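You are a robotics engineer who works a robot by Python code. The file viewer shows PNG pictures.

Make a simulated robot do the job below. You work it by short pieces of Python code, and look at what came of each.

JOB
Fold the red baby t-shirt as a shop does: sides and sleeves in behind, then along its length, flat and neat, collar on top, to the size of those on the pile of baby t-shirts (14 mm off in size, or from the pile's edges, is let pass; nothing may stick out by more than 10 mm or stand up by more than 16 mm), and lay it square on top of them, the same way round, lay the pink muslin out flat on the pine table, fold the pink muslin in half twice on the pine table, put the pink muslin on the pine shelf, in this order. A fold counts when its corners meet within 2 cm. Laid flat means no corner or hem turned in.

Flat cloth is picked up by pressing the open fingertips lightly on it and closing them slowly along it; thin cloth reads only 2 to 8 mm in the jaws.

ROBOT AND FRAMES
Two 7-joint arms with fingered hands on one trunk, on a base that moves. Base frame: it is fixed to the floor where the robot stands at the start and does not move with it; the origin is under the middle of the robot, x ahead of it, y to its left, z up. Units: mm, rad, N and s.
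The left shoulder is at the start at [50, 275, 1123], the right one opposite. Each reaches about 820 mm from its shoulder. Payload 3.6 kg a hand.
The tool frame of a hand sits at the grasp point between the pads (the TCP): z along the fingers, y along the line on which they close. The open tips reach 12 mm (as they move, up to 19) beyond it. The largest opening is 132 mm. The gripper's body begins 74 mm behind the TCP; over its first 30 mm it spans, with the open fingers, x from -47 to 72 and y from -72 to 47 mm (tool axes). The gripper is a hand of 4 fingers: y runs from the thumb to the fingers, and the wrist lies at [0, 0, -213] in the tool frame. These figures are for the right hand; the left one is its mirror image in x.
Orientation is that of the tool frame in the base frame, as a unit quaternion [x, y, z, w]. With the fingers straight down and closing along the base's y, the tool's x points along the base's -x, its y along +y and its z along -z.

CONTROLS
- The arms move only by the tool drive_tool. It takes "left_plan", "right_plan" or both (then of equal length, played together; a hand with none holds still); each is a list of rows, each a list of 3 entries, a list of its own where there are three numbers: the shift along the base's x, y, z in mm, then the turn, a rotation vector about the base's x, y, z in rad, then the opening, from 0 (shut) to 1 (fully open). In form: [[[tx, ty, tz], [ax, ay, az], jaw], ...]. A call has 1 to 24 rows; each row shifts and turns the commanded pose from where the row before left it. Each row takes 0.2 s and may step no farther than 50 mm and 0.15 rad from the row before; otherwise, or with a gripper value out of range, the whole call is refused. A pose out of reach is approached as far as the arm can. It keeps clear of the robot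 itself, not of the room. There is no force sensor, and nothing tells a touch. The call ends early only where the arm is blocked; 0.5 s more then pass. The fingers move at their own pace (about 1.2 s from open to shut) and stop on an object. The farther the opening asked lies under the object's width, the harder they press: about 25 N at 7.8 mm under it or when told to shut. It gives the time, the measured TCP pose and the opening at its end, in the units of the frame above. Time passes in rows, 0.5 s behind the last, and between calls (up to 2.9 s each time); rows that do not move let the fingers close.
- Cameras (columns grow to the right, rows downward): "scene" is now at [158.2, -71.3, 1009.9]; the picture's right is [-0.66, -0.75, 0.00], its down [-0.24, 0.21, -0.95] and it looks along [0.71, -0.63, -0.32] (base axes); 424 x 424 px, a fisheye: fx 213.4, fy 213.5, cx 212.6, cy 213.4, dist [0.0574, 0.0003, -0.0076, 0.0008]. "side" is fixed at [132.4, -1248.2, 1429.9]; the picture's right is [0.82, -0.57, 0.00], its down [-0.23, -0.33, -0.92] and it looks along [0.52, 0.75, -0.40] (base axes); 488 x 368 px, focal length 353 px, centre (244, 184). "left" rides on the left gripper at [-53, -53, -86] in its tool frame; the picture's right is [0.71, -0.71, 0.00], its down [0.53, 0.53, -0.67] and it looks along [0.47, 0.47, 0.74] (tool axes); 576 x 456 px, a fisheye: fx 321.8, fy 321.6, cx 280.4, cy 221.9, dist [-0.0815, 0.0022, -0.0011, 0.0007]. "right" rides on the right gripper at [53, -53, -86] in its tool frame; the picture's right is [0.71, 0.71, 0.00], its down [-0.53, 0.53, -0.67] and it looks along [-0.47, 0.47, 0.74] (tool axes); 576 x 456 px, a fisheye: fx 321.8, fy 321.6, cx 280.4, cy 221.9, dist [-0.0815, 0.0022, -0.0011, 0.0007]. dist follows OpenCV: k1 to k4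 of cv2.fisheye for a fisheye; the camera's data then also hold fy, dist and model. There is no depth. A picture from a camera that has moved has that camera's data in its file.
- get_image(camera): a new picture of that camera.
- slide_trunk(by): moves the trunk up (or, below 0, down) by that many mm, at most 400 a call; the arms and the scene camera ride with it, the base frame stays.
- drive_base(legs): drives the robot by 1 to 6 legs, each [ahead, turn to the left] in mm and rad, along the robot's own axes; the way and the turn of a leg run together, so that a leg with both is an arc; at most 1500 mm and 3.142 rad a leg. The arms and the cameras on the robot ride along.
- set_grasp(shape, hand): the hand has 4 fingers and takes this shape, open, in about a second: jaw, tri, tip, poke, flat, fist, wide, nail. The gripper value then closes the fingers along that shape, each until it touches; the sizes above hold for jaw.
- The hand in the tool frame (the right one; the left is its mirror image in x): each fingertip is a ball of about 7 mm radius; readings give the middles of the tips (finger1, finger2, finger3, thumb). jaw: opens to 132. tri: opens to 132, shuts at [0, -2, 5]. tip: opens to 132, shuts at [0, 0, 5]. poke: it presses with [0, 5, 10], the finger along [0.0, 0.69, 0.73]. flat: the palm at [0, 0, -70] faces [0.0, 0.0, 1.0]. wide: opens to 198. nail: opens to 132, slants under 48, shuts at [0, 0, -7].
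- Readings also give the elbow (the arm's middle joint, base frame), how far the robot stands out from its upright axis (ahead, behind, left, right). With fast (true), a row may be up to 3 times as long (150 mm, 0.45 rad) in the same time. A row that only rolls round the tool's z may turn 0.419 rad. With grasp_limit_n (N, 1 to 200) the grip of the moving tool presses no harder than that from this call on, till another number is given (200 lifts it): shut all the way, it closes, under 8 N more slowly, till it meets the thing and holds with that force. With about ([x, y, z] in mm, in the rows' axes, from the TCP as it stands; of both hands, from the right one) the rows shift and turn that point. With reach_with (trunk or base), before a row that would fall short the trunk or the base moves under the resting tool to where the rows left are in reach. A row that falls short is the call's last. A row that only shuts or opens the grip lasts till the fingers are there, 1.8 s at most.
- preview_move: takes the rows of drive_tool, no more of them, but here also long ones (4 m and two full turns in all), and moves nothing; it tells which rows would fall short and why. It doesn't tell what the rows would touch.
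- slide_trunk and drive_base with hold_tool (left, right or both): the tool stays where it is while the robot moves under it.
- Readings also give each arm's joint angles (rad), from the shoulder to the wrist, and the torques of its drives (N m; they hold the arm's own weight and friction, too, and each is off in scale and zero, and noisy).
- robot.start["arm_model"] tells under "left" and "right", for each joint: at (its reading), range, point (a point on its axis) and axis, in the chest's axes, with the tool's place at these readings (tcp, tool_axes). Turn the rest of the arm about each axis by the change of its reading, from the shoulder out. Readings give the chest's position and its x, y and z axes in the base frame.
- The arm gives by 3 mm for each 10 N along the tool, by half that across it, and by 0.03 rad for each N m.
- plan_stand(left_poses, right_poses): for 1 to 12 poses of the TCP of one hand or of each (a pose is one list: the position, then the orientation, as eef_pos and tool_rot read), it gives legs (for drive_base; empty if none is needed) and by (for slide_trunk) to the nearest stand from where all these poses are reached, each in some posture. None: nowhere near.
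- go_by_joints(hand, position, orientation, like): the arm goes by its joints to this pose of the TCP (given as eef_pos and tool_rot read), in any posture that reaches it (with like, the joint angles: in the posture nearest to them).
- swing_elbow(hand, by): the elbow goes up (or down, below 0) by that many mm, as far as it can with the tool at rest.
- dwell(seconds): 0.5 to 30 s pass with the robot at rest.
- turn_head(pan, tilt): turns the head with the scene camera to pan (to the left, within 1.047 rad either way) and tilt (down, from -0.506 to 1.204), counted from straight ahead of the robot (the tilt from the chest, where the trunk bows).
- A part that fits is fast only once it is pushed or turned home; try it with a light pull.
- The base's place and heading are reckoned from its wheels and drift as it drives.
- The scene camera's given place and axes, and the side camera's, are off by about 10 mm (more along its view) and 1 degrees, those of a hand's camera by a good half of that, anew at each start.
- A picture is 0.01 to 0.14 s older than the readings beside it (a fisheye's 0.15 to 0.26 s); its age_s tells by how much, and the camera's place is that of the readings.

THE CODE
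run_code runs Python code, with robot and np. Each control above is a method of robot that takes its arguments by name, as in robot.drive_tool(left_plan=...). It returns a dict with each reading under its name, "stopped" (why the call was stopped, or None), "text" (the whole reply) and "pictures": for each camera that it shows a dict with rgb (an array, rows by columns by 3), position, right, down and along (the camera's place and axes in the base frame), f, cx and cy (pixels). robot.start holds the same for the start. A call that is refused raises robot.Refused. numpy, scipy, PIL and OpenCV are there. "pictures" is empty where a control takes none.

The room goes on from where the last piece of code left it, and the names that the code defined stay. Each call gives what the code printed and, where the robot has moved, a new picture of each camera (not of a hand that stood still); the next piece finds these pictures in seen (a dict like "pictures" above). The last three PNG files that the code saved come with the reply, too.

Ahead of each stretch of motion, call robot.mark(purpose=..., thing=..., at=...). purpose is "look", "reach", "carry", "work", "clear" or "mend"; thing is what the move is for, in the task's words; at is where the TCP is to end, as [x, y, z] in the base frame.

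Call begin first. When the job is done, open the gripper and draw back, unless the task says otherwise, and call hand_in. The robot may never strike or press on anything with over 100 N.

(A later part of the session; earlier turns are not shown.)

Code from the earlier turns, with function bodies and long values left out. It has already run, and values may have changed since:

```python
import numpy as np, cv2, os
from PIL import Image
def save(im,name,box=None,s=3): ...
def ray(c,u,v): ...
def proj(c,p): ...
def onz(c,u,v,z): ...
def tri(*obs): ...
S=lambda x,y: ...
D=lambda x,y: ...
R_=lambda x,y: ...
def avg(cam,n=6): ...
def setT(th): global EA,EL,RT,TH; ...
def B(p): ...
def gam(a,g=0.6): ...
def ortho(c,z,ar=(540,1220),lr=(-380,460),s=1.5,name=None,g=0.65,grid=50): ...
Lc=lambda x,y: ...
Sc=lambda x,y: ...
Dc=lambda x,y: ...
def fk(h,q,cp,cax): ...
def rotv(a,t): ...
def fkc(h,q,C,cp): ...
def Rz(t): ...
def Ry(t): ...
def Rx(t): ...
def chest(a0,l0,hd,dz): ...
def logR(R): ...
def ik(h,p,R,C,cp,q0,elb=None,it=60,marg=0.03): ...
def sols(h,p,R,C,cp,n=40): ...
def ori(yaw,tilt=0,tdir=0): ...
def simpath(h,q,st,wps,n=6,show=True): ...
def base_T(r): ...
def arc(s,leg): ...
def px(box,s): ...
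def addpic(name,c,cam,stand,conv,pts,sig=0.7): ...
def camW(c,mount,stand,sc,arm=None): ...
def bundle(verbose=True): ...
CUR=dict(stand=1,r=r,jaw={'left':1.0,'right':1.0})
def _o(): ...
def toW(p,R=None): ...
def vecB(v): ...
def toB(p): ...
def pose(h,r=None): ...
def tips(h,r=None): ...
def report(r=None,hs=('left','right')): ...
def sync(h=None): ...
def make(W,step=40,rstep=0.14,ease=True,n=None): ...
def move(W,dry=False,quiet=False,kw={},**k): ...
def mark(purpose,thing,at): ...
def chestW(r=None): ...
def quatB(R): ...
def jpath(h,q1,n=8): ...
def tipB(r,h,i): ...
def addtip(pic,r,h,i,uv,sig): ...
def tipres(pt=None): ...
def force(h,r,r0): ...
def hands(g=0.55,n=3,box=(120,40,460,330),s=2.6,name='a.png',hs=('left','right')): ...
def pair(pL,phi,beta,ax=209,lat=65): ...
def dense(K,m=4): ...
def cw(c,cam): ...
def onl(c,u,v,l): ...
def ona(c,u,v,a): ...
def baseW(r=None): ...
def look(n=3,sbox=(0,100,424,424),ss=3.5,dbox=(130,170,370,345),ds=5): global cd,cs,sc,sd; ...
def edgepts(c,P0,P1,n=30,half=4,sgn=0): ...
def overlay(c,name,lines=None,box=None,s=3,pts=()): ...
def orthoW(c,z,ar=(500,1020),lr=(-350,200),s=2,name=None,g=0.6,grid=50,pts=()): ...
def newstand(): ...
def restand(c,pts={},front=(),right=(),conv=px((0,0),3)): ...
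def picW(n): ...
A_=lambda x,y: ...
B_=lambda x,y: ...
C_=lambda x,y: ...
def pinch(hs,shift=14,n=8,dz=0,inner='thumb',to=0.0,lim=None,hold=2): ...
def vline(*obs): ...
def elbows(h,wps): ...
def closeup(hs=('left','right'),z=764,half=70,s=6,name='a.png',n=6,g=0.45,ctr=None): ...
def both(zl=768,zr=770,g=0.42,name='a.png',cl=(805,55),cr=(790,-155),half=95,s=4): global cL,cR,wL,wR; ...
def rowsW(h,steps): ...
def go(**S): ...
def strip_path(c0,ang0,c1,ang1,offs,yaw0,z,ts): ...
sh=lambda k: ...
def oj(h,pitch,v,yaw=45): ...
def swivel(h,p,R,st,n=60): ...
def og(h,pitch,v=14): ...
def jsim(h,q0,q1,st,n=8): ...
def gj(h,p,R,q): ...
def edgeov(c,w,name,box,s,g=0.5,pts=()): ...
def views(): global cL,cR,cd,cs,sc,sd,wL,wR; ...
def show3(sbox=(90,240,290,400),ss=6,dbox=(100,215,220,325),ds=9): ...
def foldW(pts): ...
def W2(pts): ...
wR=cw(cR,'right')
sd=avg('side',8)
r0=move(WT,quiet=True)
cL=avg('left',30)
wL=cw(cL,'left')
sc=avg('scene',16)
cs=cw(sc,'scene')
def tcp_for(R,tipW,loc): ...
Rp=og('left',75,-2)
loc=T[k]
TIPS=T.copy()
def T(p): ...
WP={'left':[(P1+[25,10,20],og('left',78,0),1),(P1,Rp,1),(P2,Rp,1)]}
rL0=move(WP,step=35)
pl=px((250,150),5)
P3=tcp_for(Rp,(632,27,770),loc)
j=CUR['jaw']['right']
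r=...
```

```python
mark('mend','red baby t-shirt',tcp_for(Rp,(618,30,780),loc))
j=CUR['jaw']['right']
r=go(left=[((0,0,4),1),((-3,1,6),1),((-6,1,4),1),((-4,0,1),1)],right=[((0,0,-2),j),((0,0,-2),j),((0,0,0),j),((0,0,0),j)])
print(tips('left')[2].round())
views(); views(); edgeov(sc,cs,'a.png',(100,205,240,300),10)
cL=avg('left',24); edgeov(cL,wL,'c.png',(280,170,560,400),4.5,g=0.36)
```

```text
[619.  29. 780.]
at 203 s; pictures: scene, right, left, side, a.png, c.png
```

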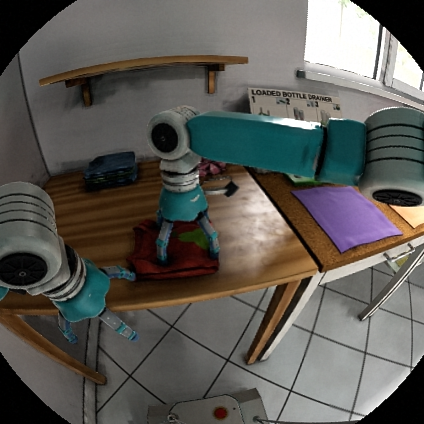

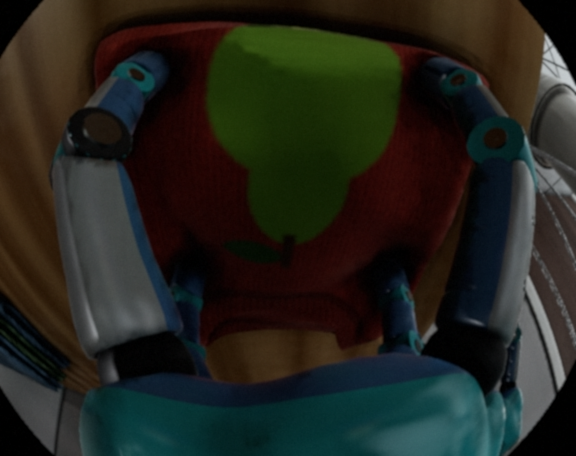

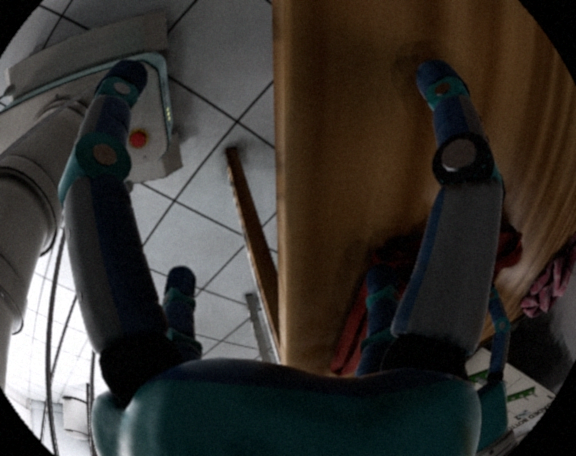

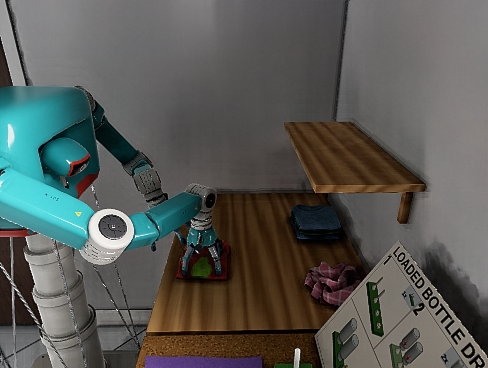

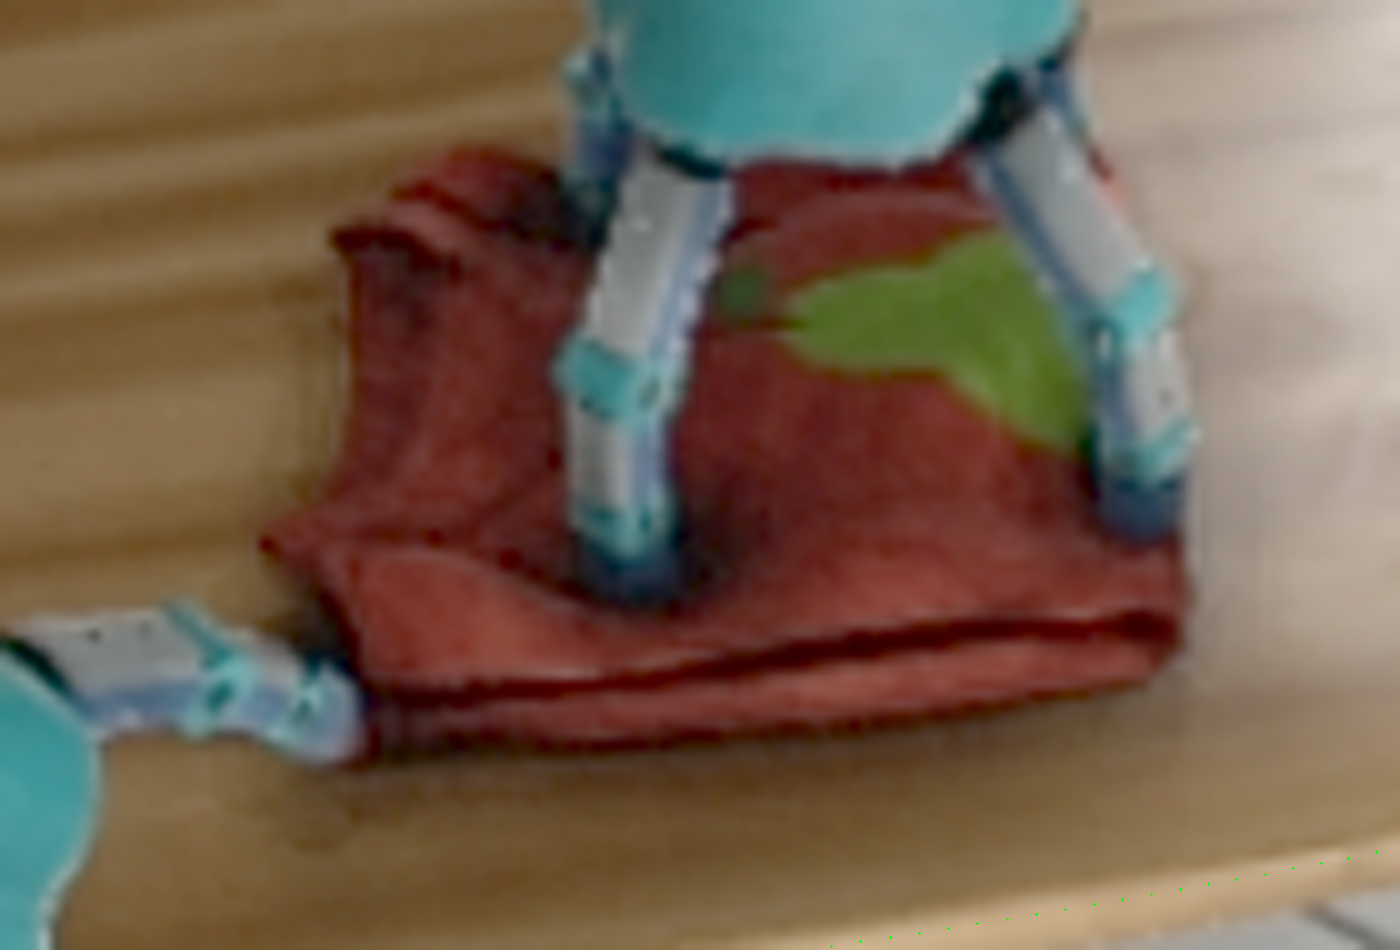

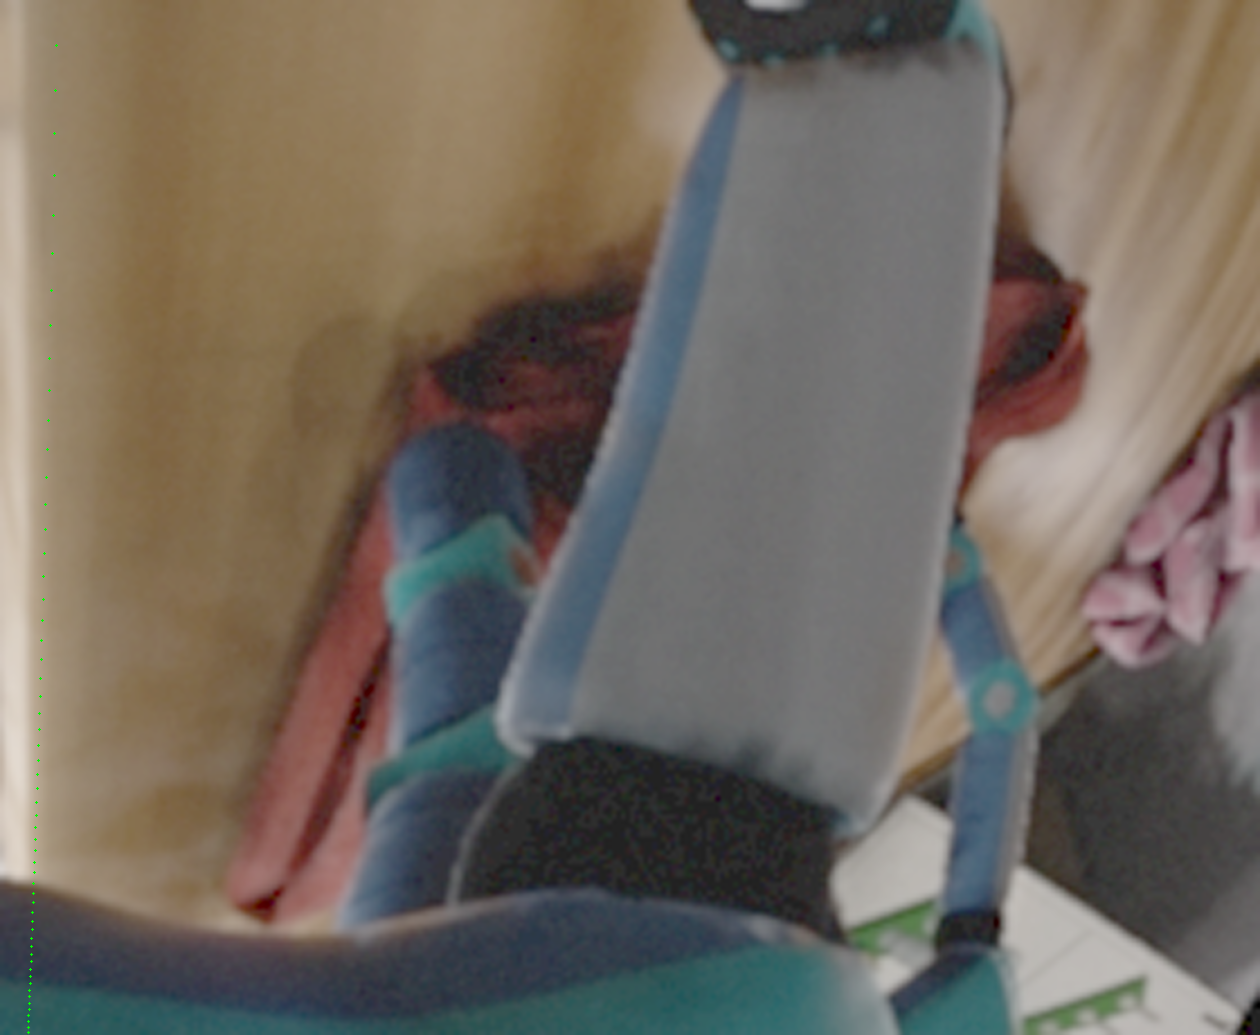

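```python
Rq=ori(133); print((TIPS@Rq.T).round())
def tq(l,z): return np.array([700,l+51.5,z+5.])
mark('reach','red baby t-shirt',tq(23,768))
WP={'left':[((580,105,805),og('left',77,0),1),((660,125,815),og('left',86,0),1),(tq(66,790),Rq,1),(tq(56,782),Rq,1)]}
elbows('left',[w[:2] for w in WP['left']]); move({'left':WP['left']+[(tq(23,781),Rq,1)]},dry=True)
rL0=move(WP,step=30)
views(); edgeov(sc,cs,'a.png',(80,195,220,300),10,pts=tips('left'))
cL=avg('left',24); edgeov(cL,wL,'c.png',(110,150,450,380),4,g=0.38,pts=tips('left'))
```

```text
[[-50.  53.  -5.]
 [-53. -50.  -5.]
 [ 50. -53.  -5.]
 [ 53.  50.  -5.]]
l [580. 105. 805.] err 0 elb [410. 359. 948.] wr [ 532.  105. 1014.] [ 0.47  0.53 -0.87  2.1   0.51 -1.79 -1.22]
l [660. 125. 815.] err 0 elb [462. 344. 979.] wr [ 645.  125. 1029.] [ 0.65  0.5  -0.73  1.75  0.76 -1.77 -1.42]
l [700. 118. 795.] err 0 elb [488. 314. 992.] wr [ 700.  118. 1010.] [ 0.75  0.42 -0.75  1.45  0.8  -1.7  -1.57]
l [700. 108. 787.] err 0 elb [489. 306. 990.] wr [ 700.  108. 1002.] [ 0.76  0.4  -0.76  1.42  0.79 -1.68 -1.56]
rows 7
every row is in reach
left fingertips at the last pose, as now bent (base frame): [[610.0, -262.0, 781.0], [548.0, -345.0, 781.0], [631.0, -406.0, 781.0], [692.0, -324.0, 781.0]]
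t 205.4 stopped None
left tcp [699.7 107.  786.6] z [ 0.  0. -1.] y [-0.73 -0.68 -0.  ] w 129.9 elb [489. 305. 989.] q [ 0.75  0.39 -0.76  1.42  0.78 -1.68 -1.56]
    tips [[0.1, 73.7, 4.4], [0.7, -71.8, 5.0]] tq [11.15  2.47  3.45  2.82 -0.12 -0.04  0.1 ]
at 205 s; pictures: scene, left, side, a.png, c.png
```

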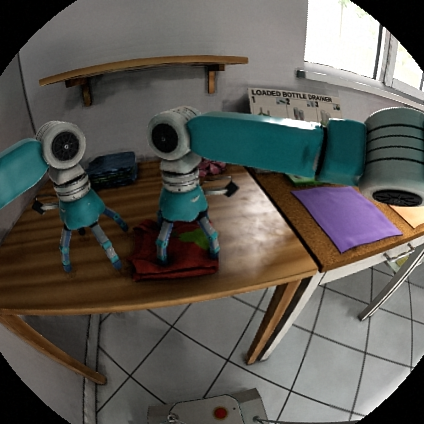

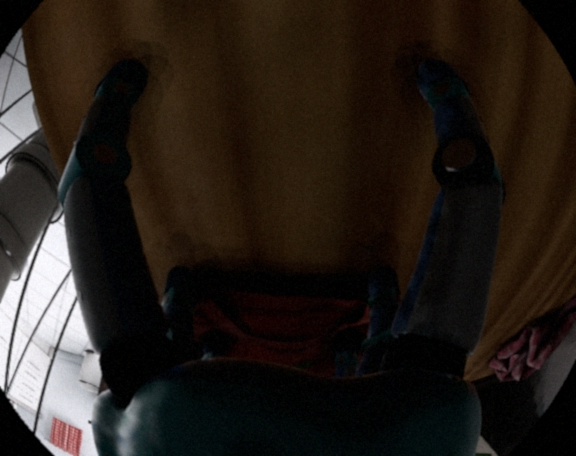

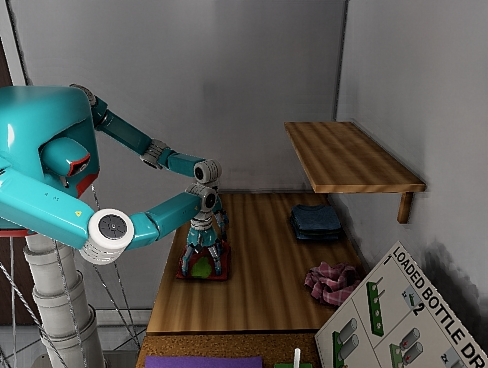

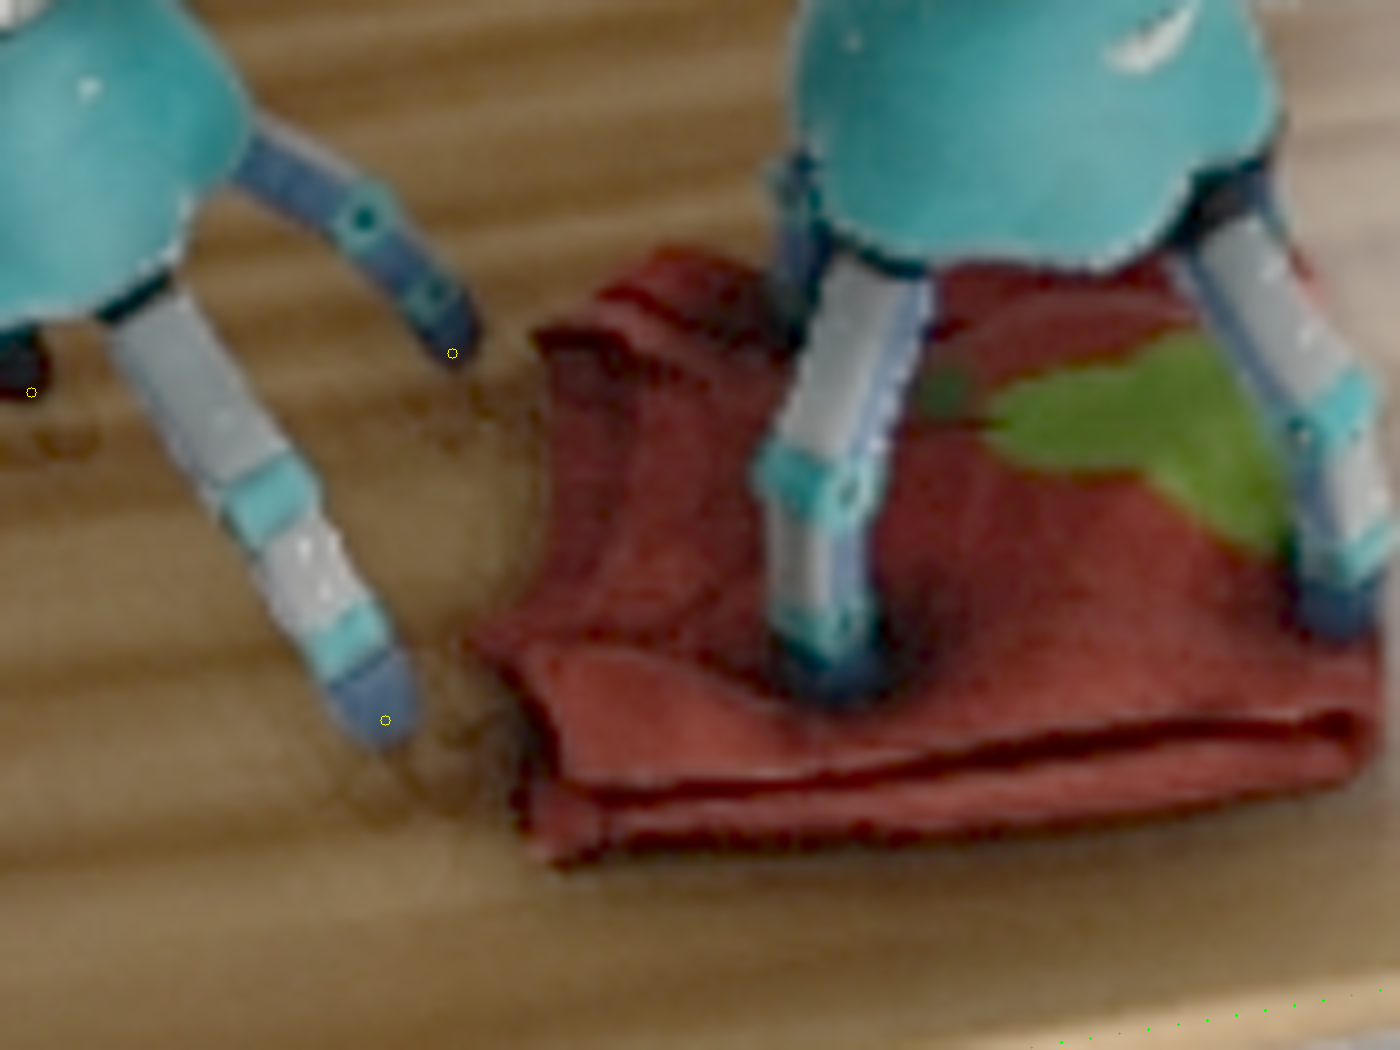

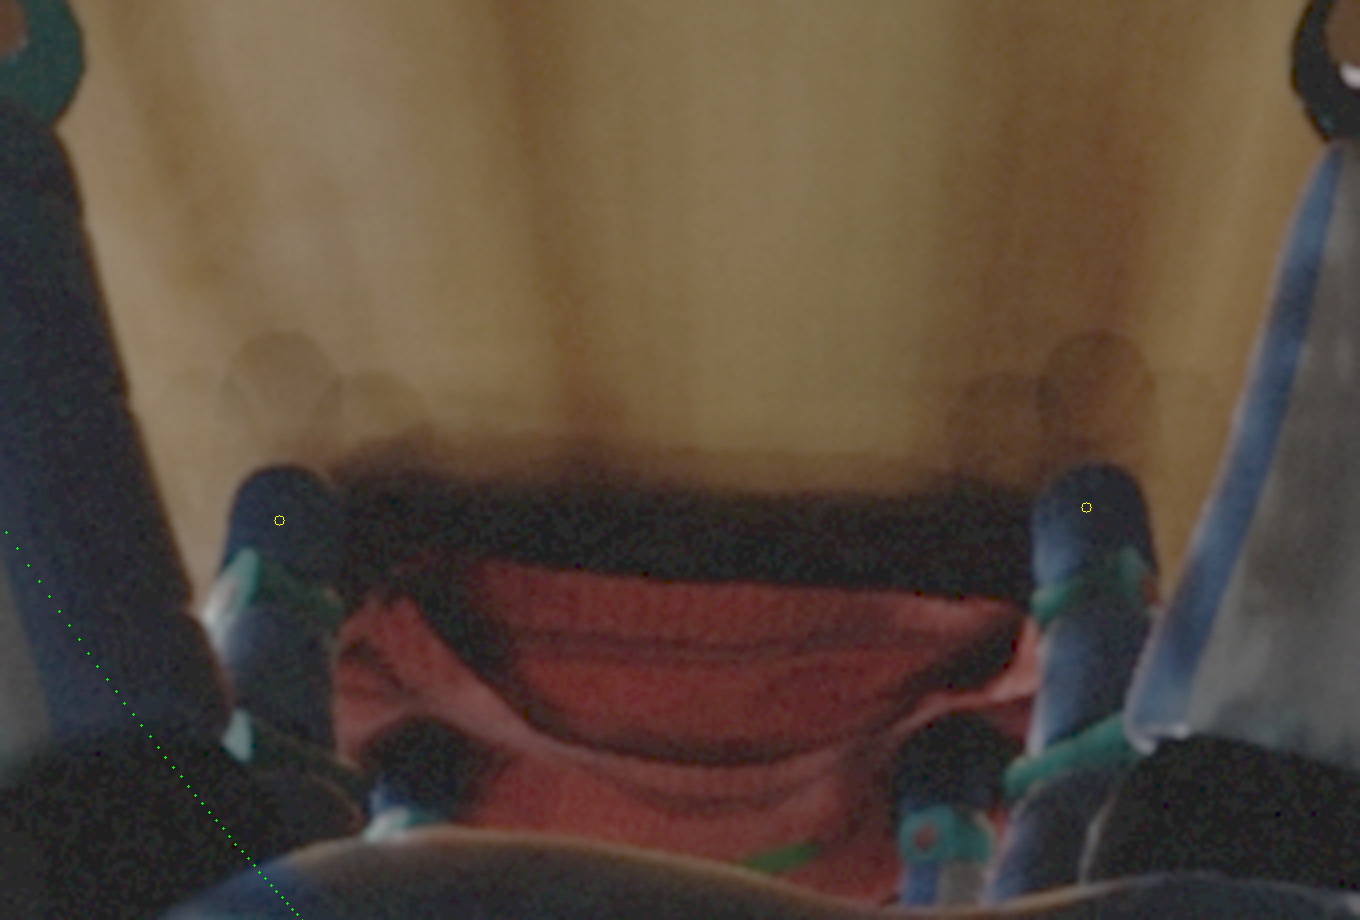

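```python
pl=px((110,150),4); pc=px((80,195),10)
for k,v in {'neck near':[(wL,*pl(390,598)),(cs,*pc(470,638))],'neck far':[(wL,*pl(1020,605)),(cs,*pc(535,333))],'collar mid':[(wL,*pl(760,583)),(cs,*pc(548,480))]}.items():
    p,e=tri(*v); print(k,p.round(),e)
print('hem near',onz(cs,*pc(535,860),762).round(),'shoulder',onz(cs,*pc(565,775),782).round(),'fold near',onz(cs,*pc(1378,740),772).round())
cR=avg('right',8); wR=cw(cR,'right'); orthoW(wR,775,ar=(600,800),lr=(-170,60),s=4.5,grid=20,g=0.5,name='b.png')
```

```text
neck near [660.  41. 785.] [1.8, 1.8]
neck far [745.  35. 785.] [2.3, 2.3]
collar mid [709.  31. 776.] [1.8, 1.8]
hem near [626.  32. 762.] shoulder [629.  21. 782.] fold near [ 620. -123.  772.]
at 205 s; pictures: b.png
```

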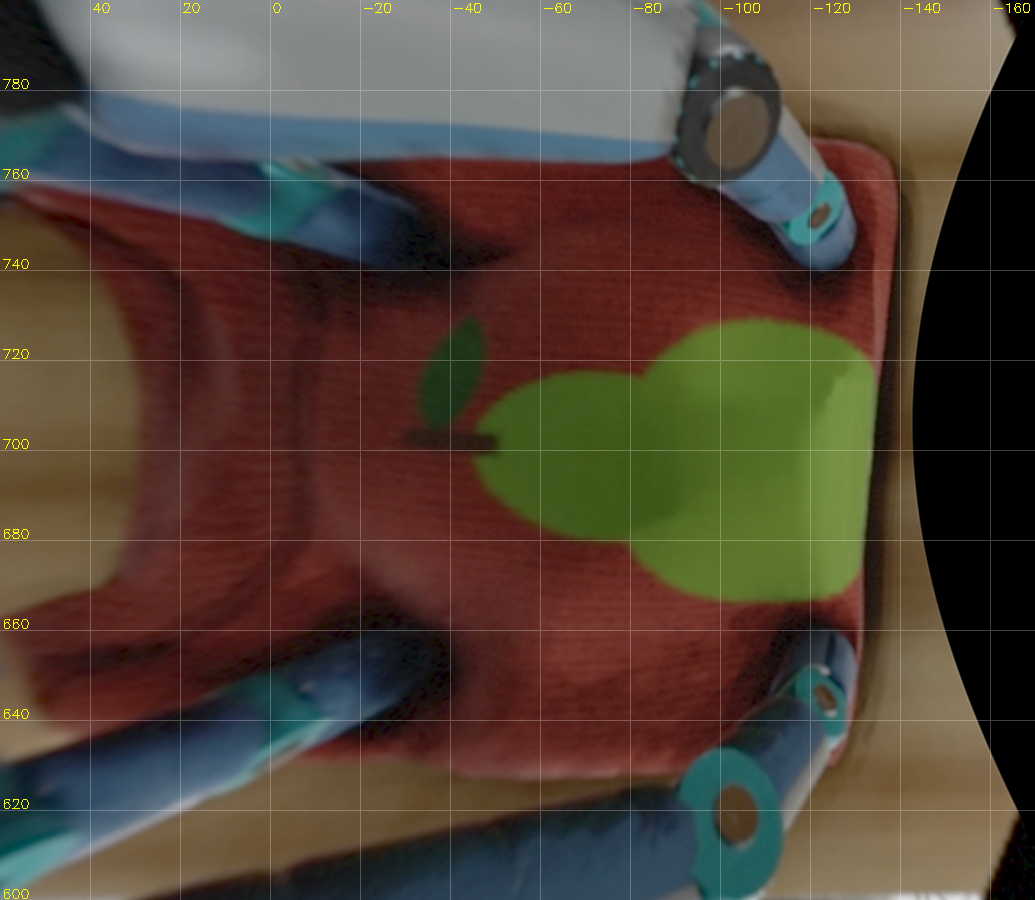

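```python
mark('work','red baby t-shirt',tq(22.5,768))
r=move({'left':[(tq(23.5,781),Rq,1),(tq(22.5,777),Rq,1),(tq(22.5,767.5),Rq,1)]},step=10,quiet=True); print(force('left',r,rL0).round(1),pose('left')[0])
j=CUR['jaw']['right']
r=go(right=[((0,-2,1),j),((0,-3,0),j),((0,-2,0),j)]); print(force('right',r,r0).round(1),pose('right')[0])
views(); edgeov(sc,cs,'a.png',(90,195,230,300),10)
cL=avg('left',24); edgeov(cL,wL,'c.png',(110,150,450,380),4,g=0.36,pts=tips('left'))
orthoW(wR,775,ar=(600,800),lr=(-170,60),s=4.5,grid=20,g=0.5,name='b.png')
```

```text
[-1.1  2.4  3.8] [699.38  73.48 773.7 ]
[-2.3  0.5  4.7] [700.04 -82.51 782.7 ]
at 208 s; pictures: scene, right, left, side, a.png, c.png, b.png
```

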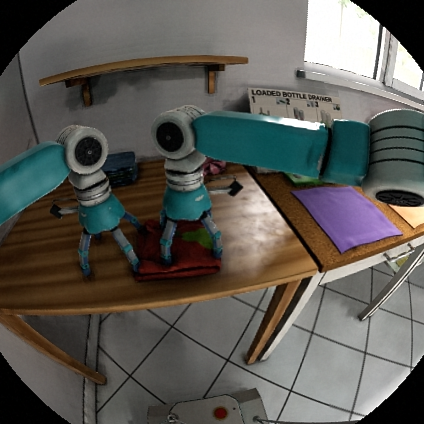

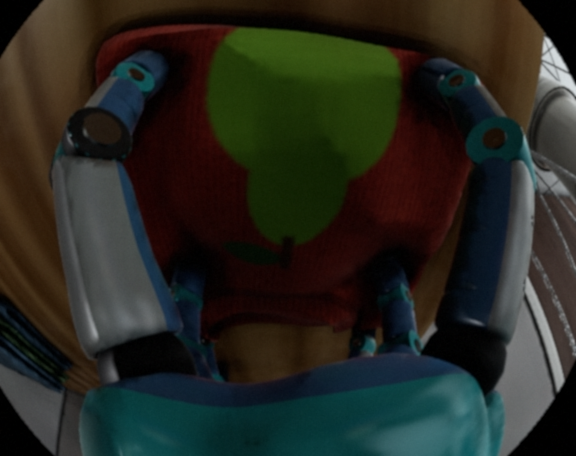

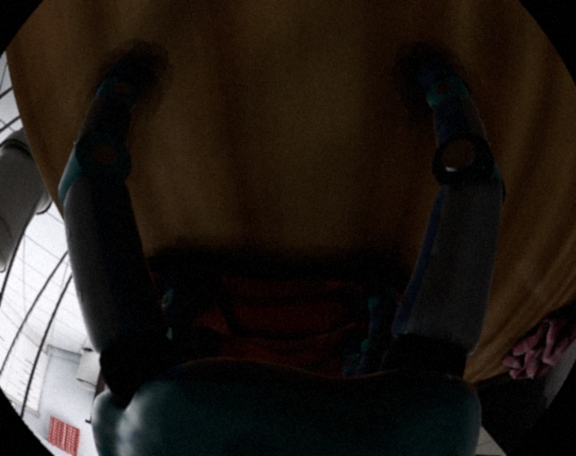

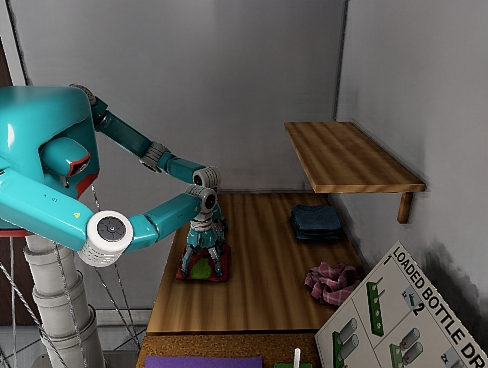

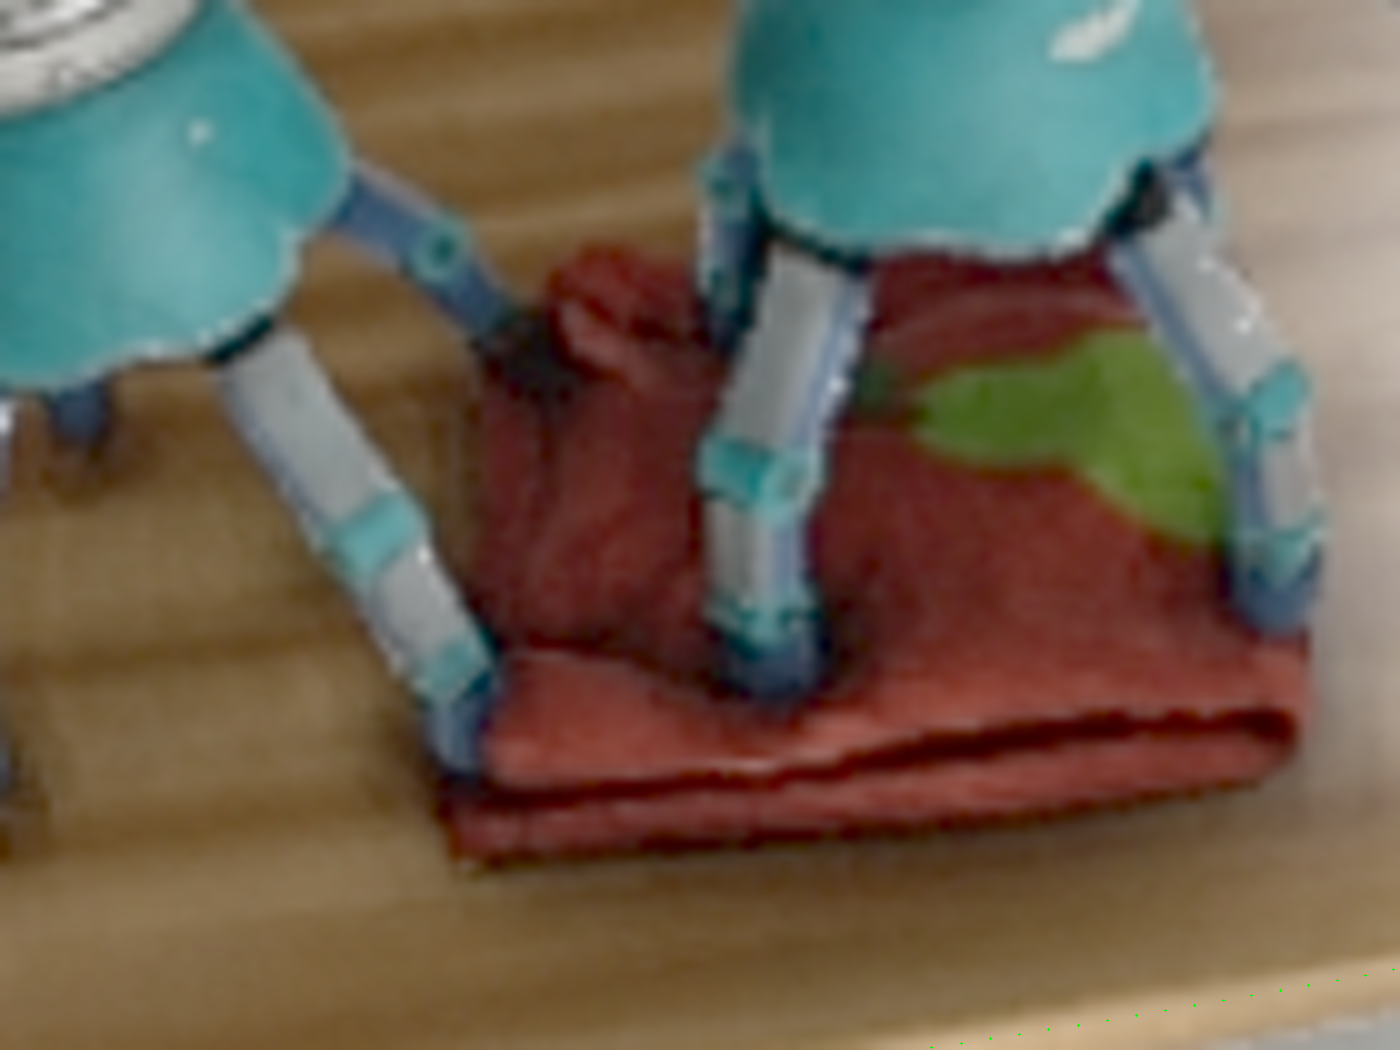

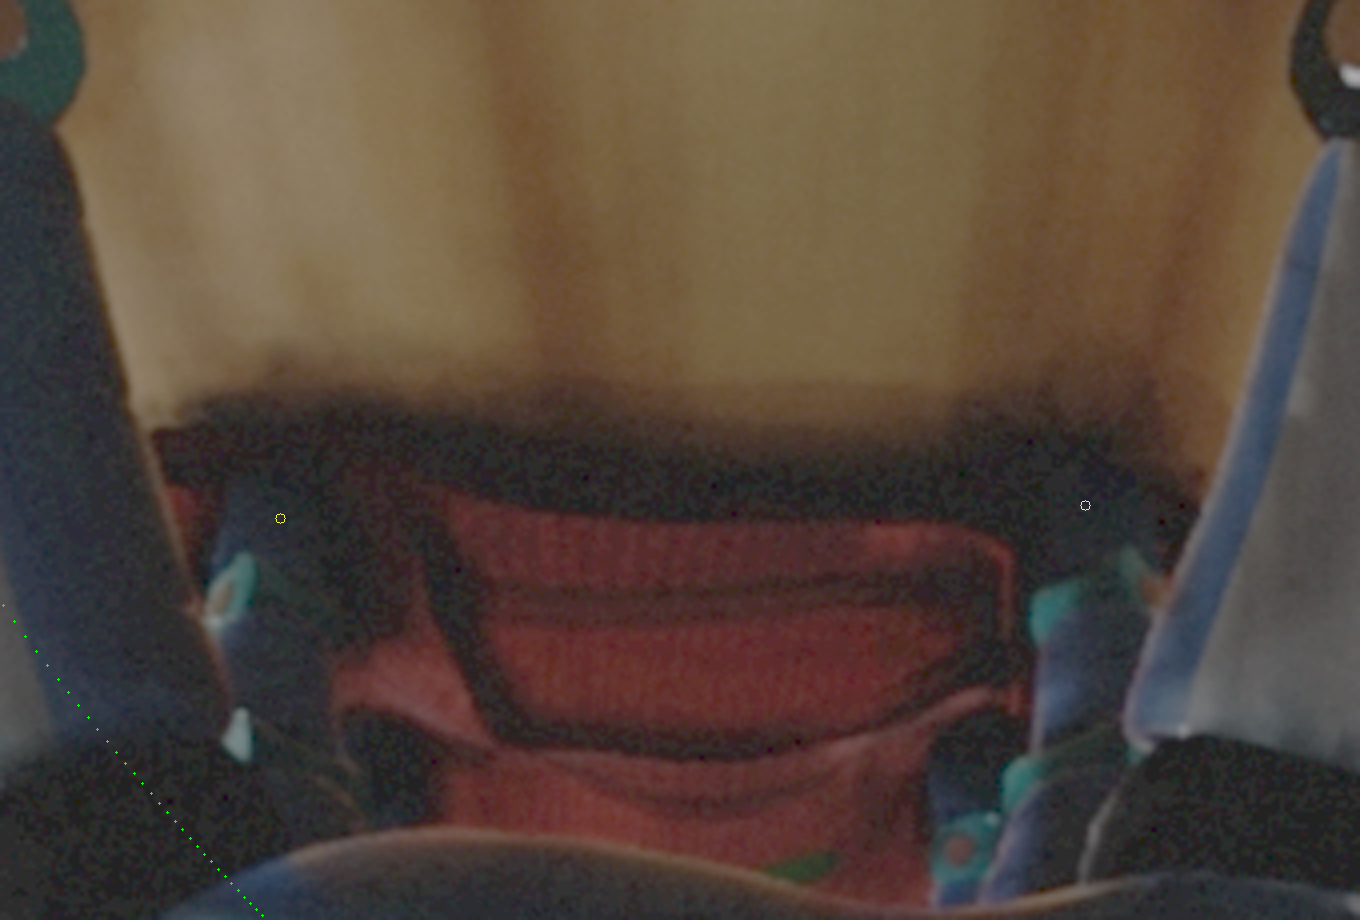

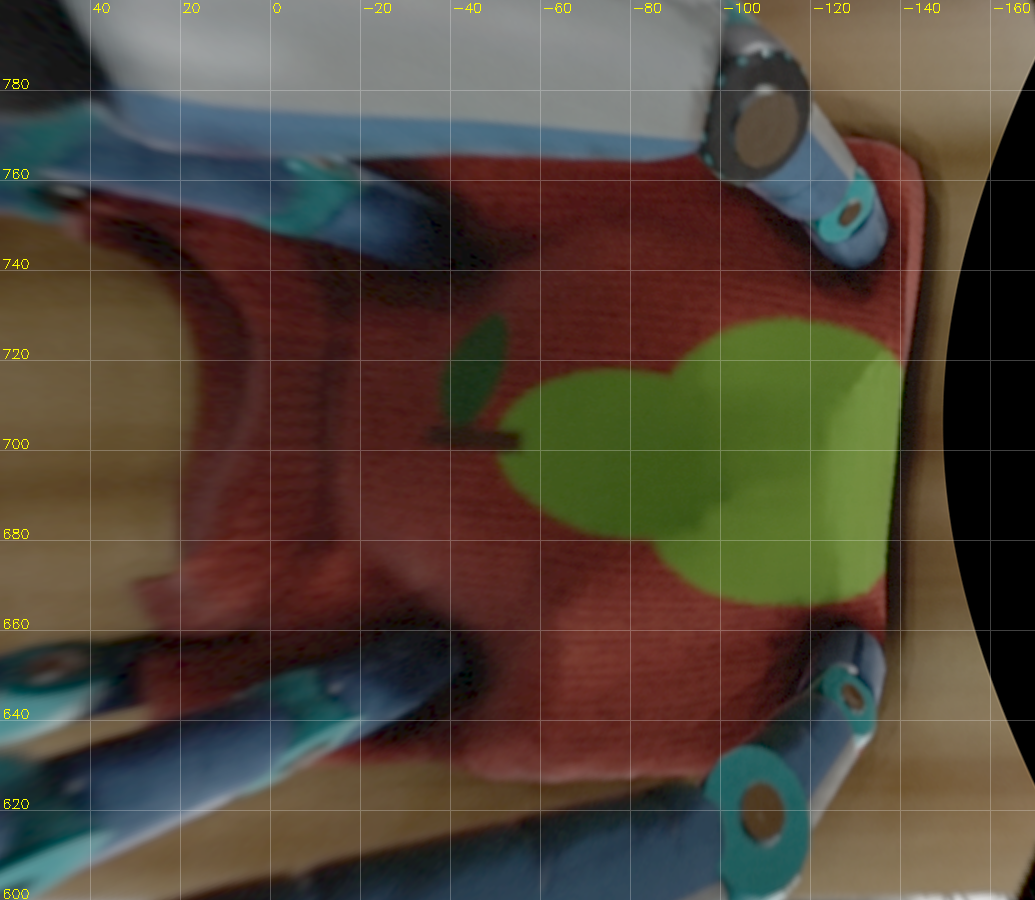

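```python
mark('clear','red baby t-shirt',(700,-82,825))
r=move({'left':[(tq(25,778),None,1),(tq(55,790),None,1),(tq(70,815),None,1)],'right':[((700,-82,795),None,None),((700,-84,815),None,None),((700,-100,835),None,None)]},step=14)
views(); cL=avg('left',24); sc=avg('scene',12); edgeov(sc,cs,'a.png',(105,200,235,295),11)
edgeov(cL,wL,'c.png',(130,190,430,380),4.6,g=0.4)
save(gam(cR['rgb'],0.5),'b.png',(90,20,500,370),3.2)
```

```text
t 210.1 stopped None
left tcp [699.6 120.9 819.3] z [ 0.  0. -1.] y [-0.73 -0.68 -0.  ] w 130.2 elb [ 492.  321. 1000.] q [ 0.77  0.45 -0.73  1.51  0.83 -1.76 -1.54]
    tips [[0.2, 72.5, 5.4], [0.7, -71.8, 5.0]] tq [12.12  2.    3.71  2.12 -0.1  -0.02  0.02]
right tcp [700.  -99.9 835.1] z [-0.  0. -1.] y [-0.71  0.71  0.01] w 119.1 elb [ 534. -337. 1031.] q [ 0.98  0.25 -0.91  1.32  0.92 -1.7  -1.31]
    tips [[0.1, 66.4, 5.0], [0.3, -66.1, 5.1]] tq [13.65  1.56  5.26  3.04  0.14 -0.01  0.07]
at 210 s; pictures: scene, right, left, side, a.png, c.png, b.png
```

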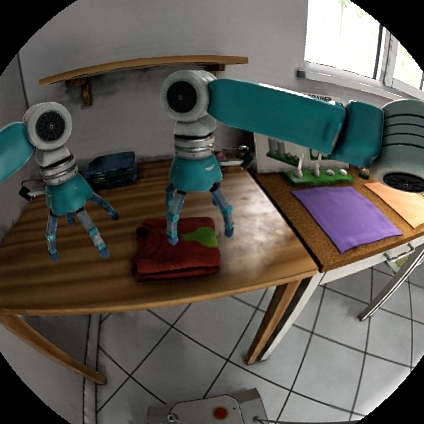

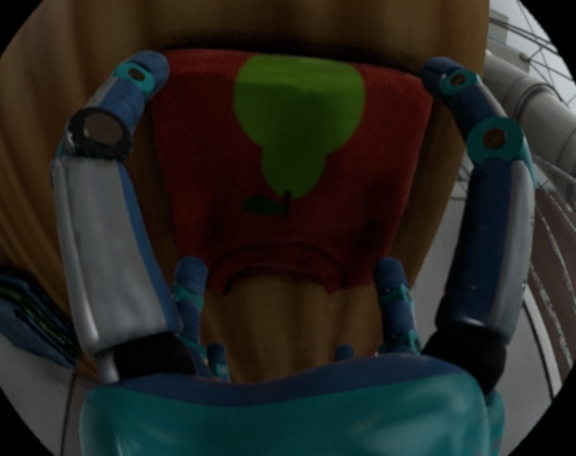

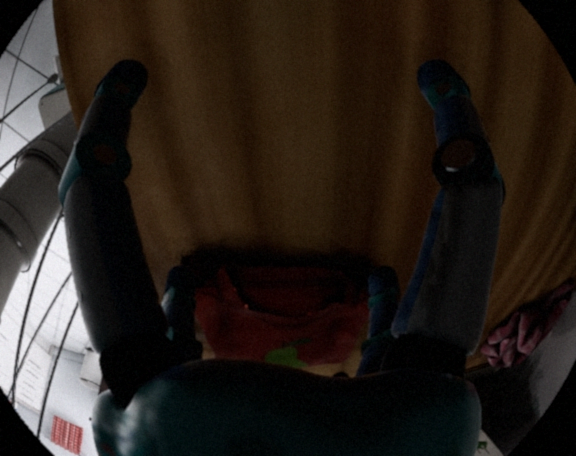

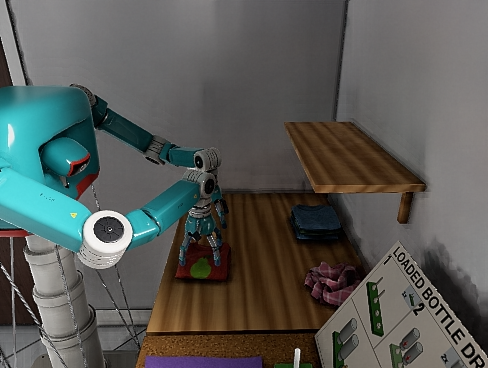

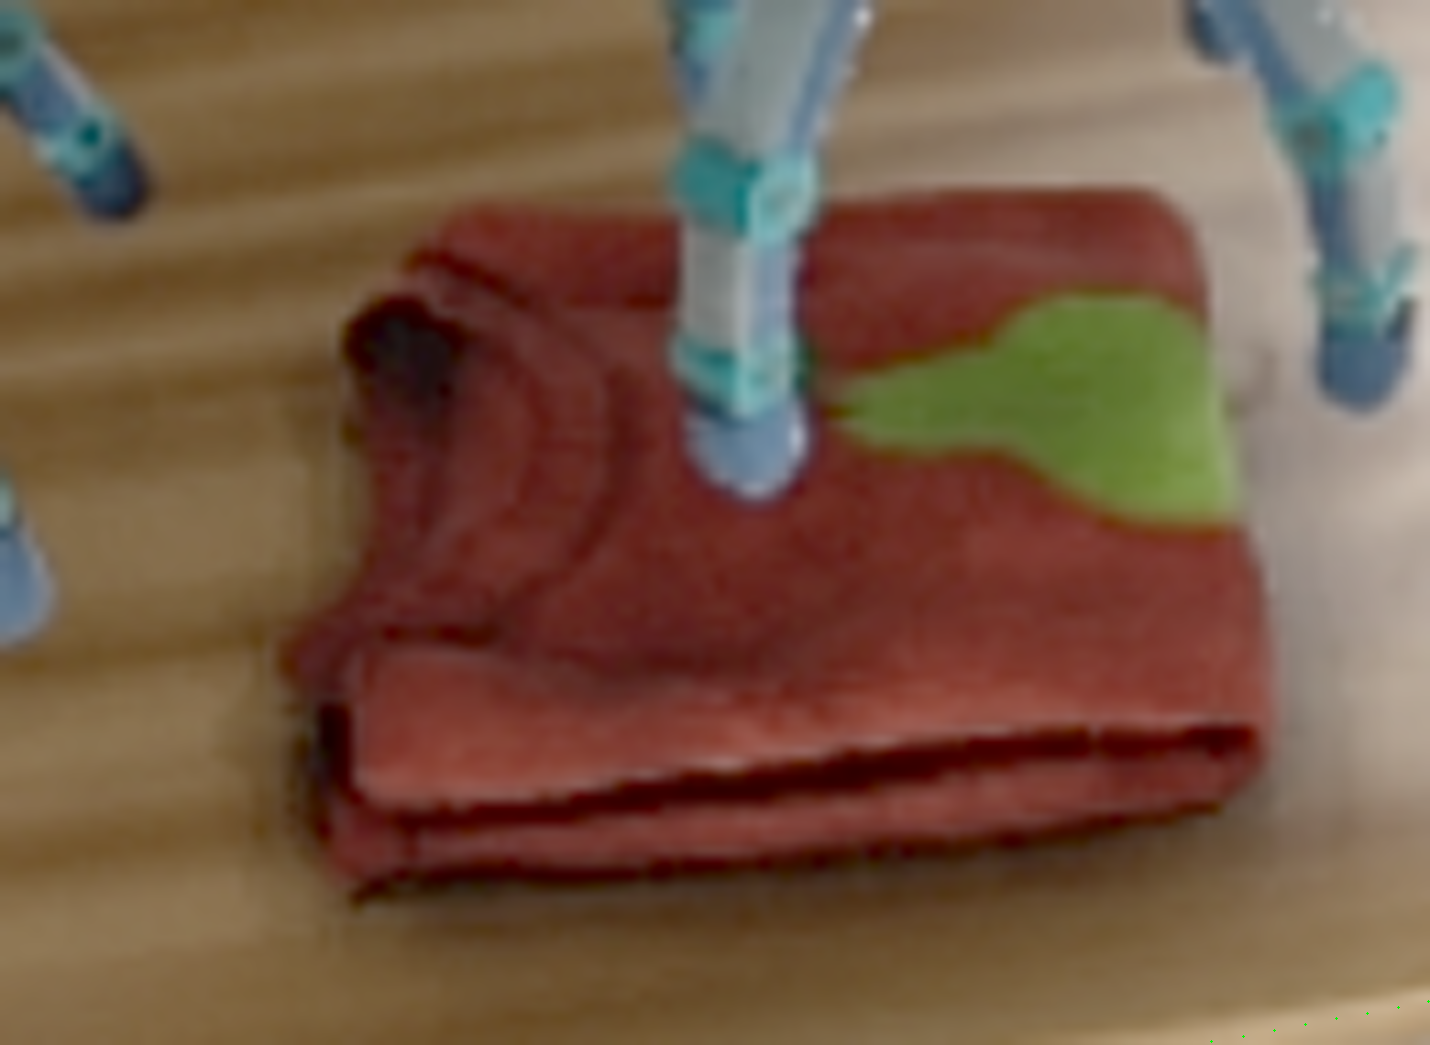

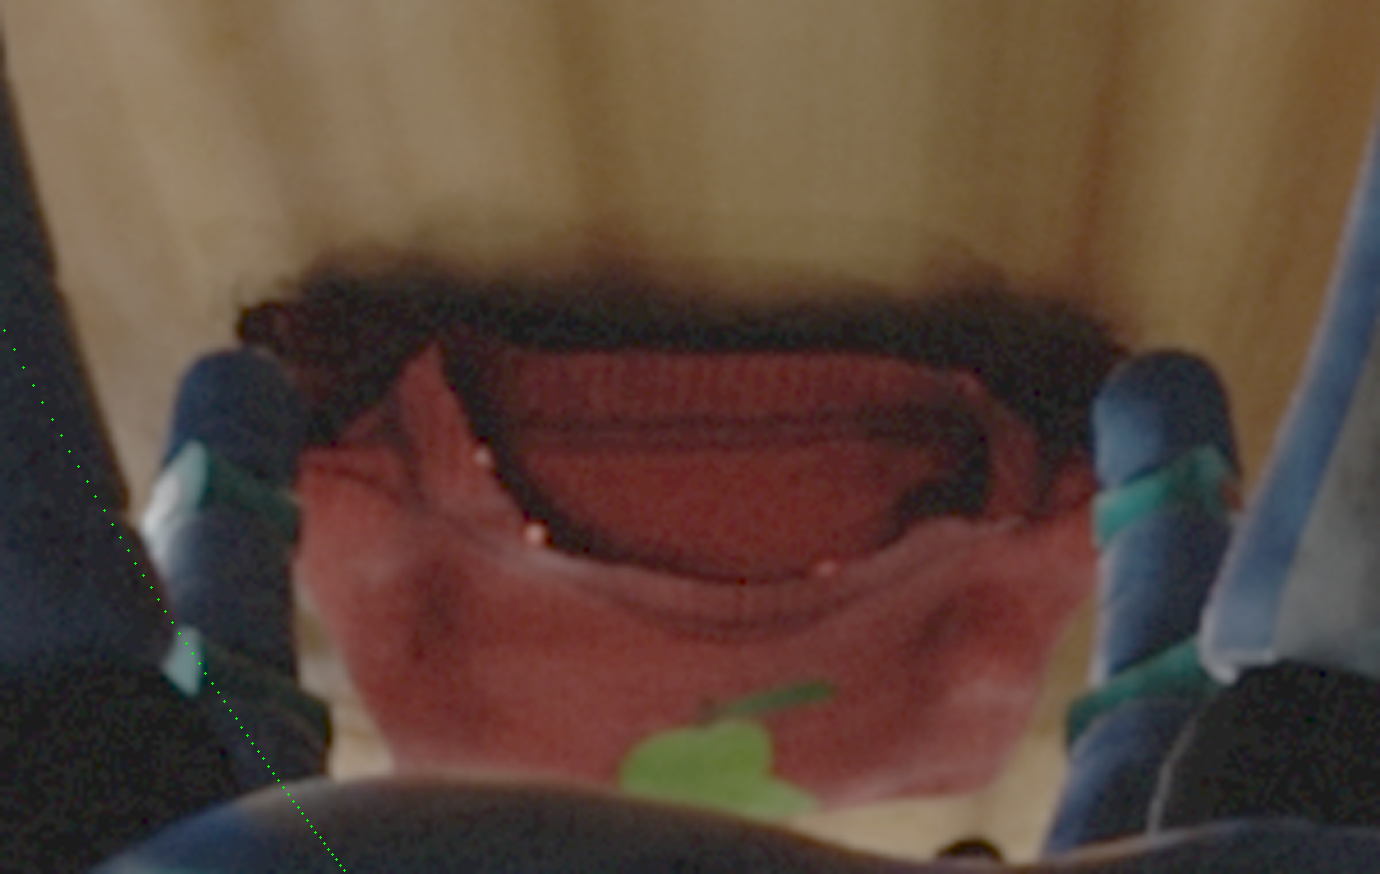

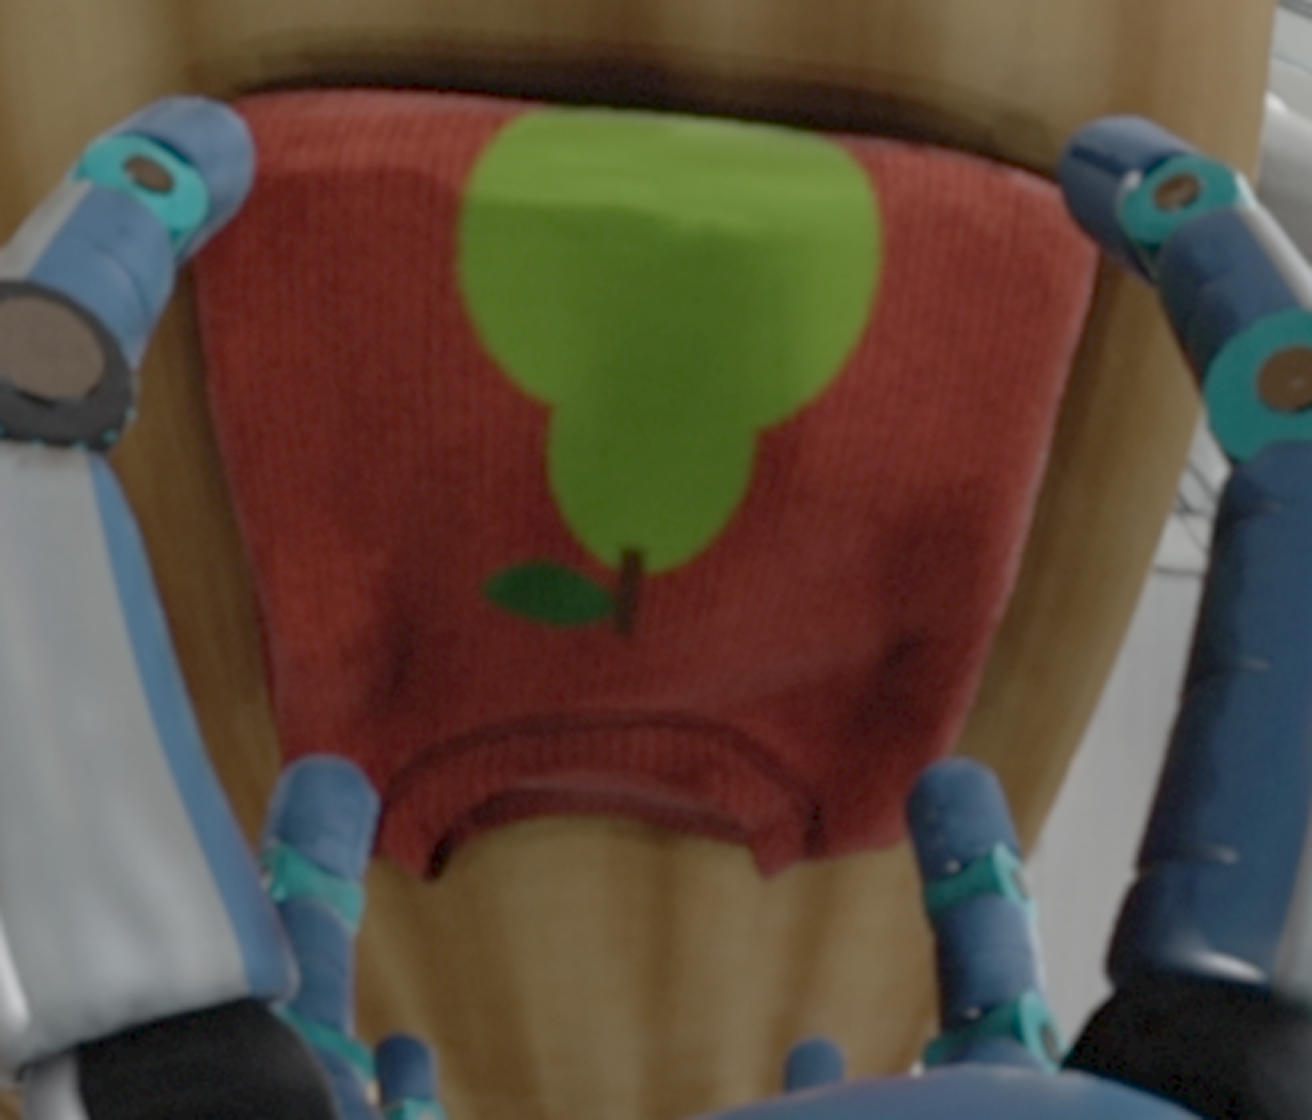

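```python
import inspect
report()
```

```text
t 210.1 stopped None
left tcp [699.6 120.9 819.3] z [ 0.  0. -1.] y [-0.73 -0.68 -0.  ] w 130.2 elb [ 492.  321. 1000.] q [ 0.77  0.45 -0.73  1.51  0.83 -1.76 -1.54]
    tips [[0.2, 72.5, 5.4], [0.7, -71.8, 5.0]] tq [12.12  2.    3.71  2.12 -0.1  -0.02  0.02]
right tcp [700.  -99.9 835.1] z [-0.  0. -1.] y [-0.71  0.71  0.01] w 119.1 elb [ 534. -337. 1031.] q [ 0.98  0.25 -0.91  1.32  0.92 -1.7  -1.31]
    tips [[0.1, 66.4, 5.0], [0.3, -66.1, 5.1]] tq [13.65  1.56  5.26  3.04  0.14 -0.01  0.07]
at 210 s; pictures: none, as the robot has not moved
```

```python
views()
ims=[orthoW(w,790,(590,810),(-180,80),3,None,0.55) for w in (wL,wR,cs)]
Image.fromarray(np.hstack(ims[:2])).save('a.png')
edgeov(sc,cs,'b.png',(105,200,235,295),10)
save(gam(sd['rgb'],0.55),'c.png',(130,150,330,300),6)
```

```text
at 210 s; pictures: a.png, b.png, c.png
```

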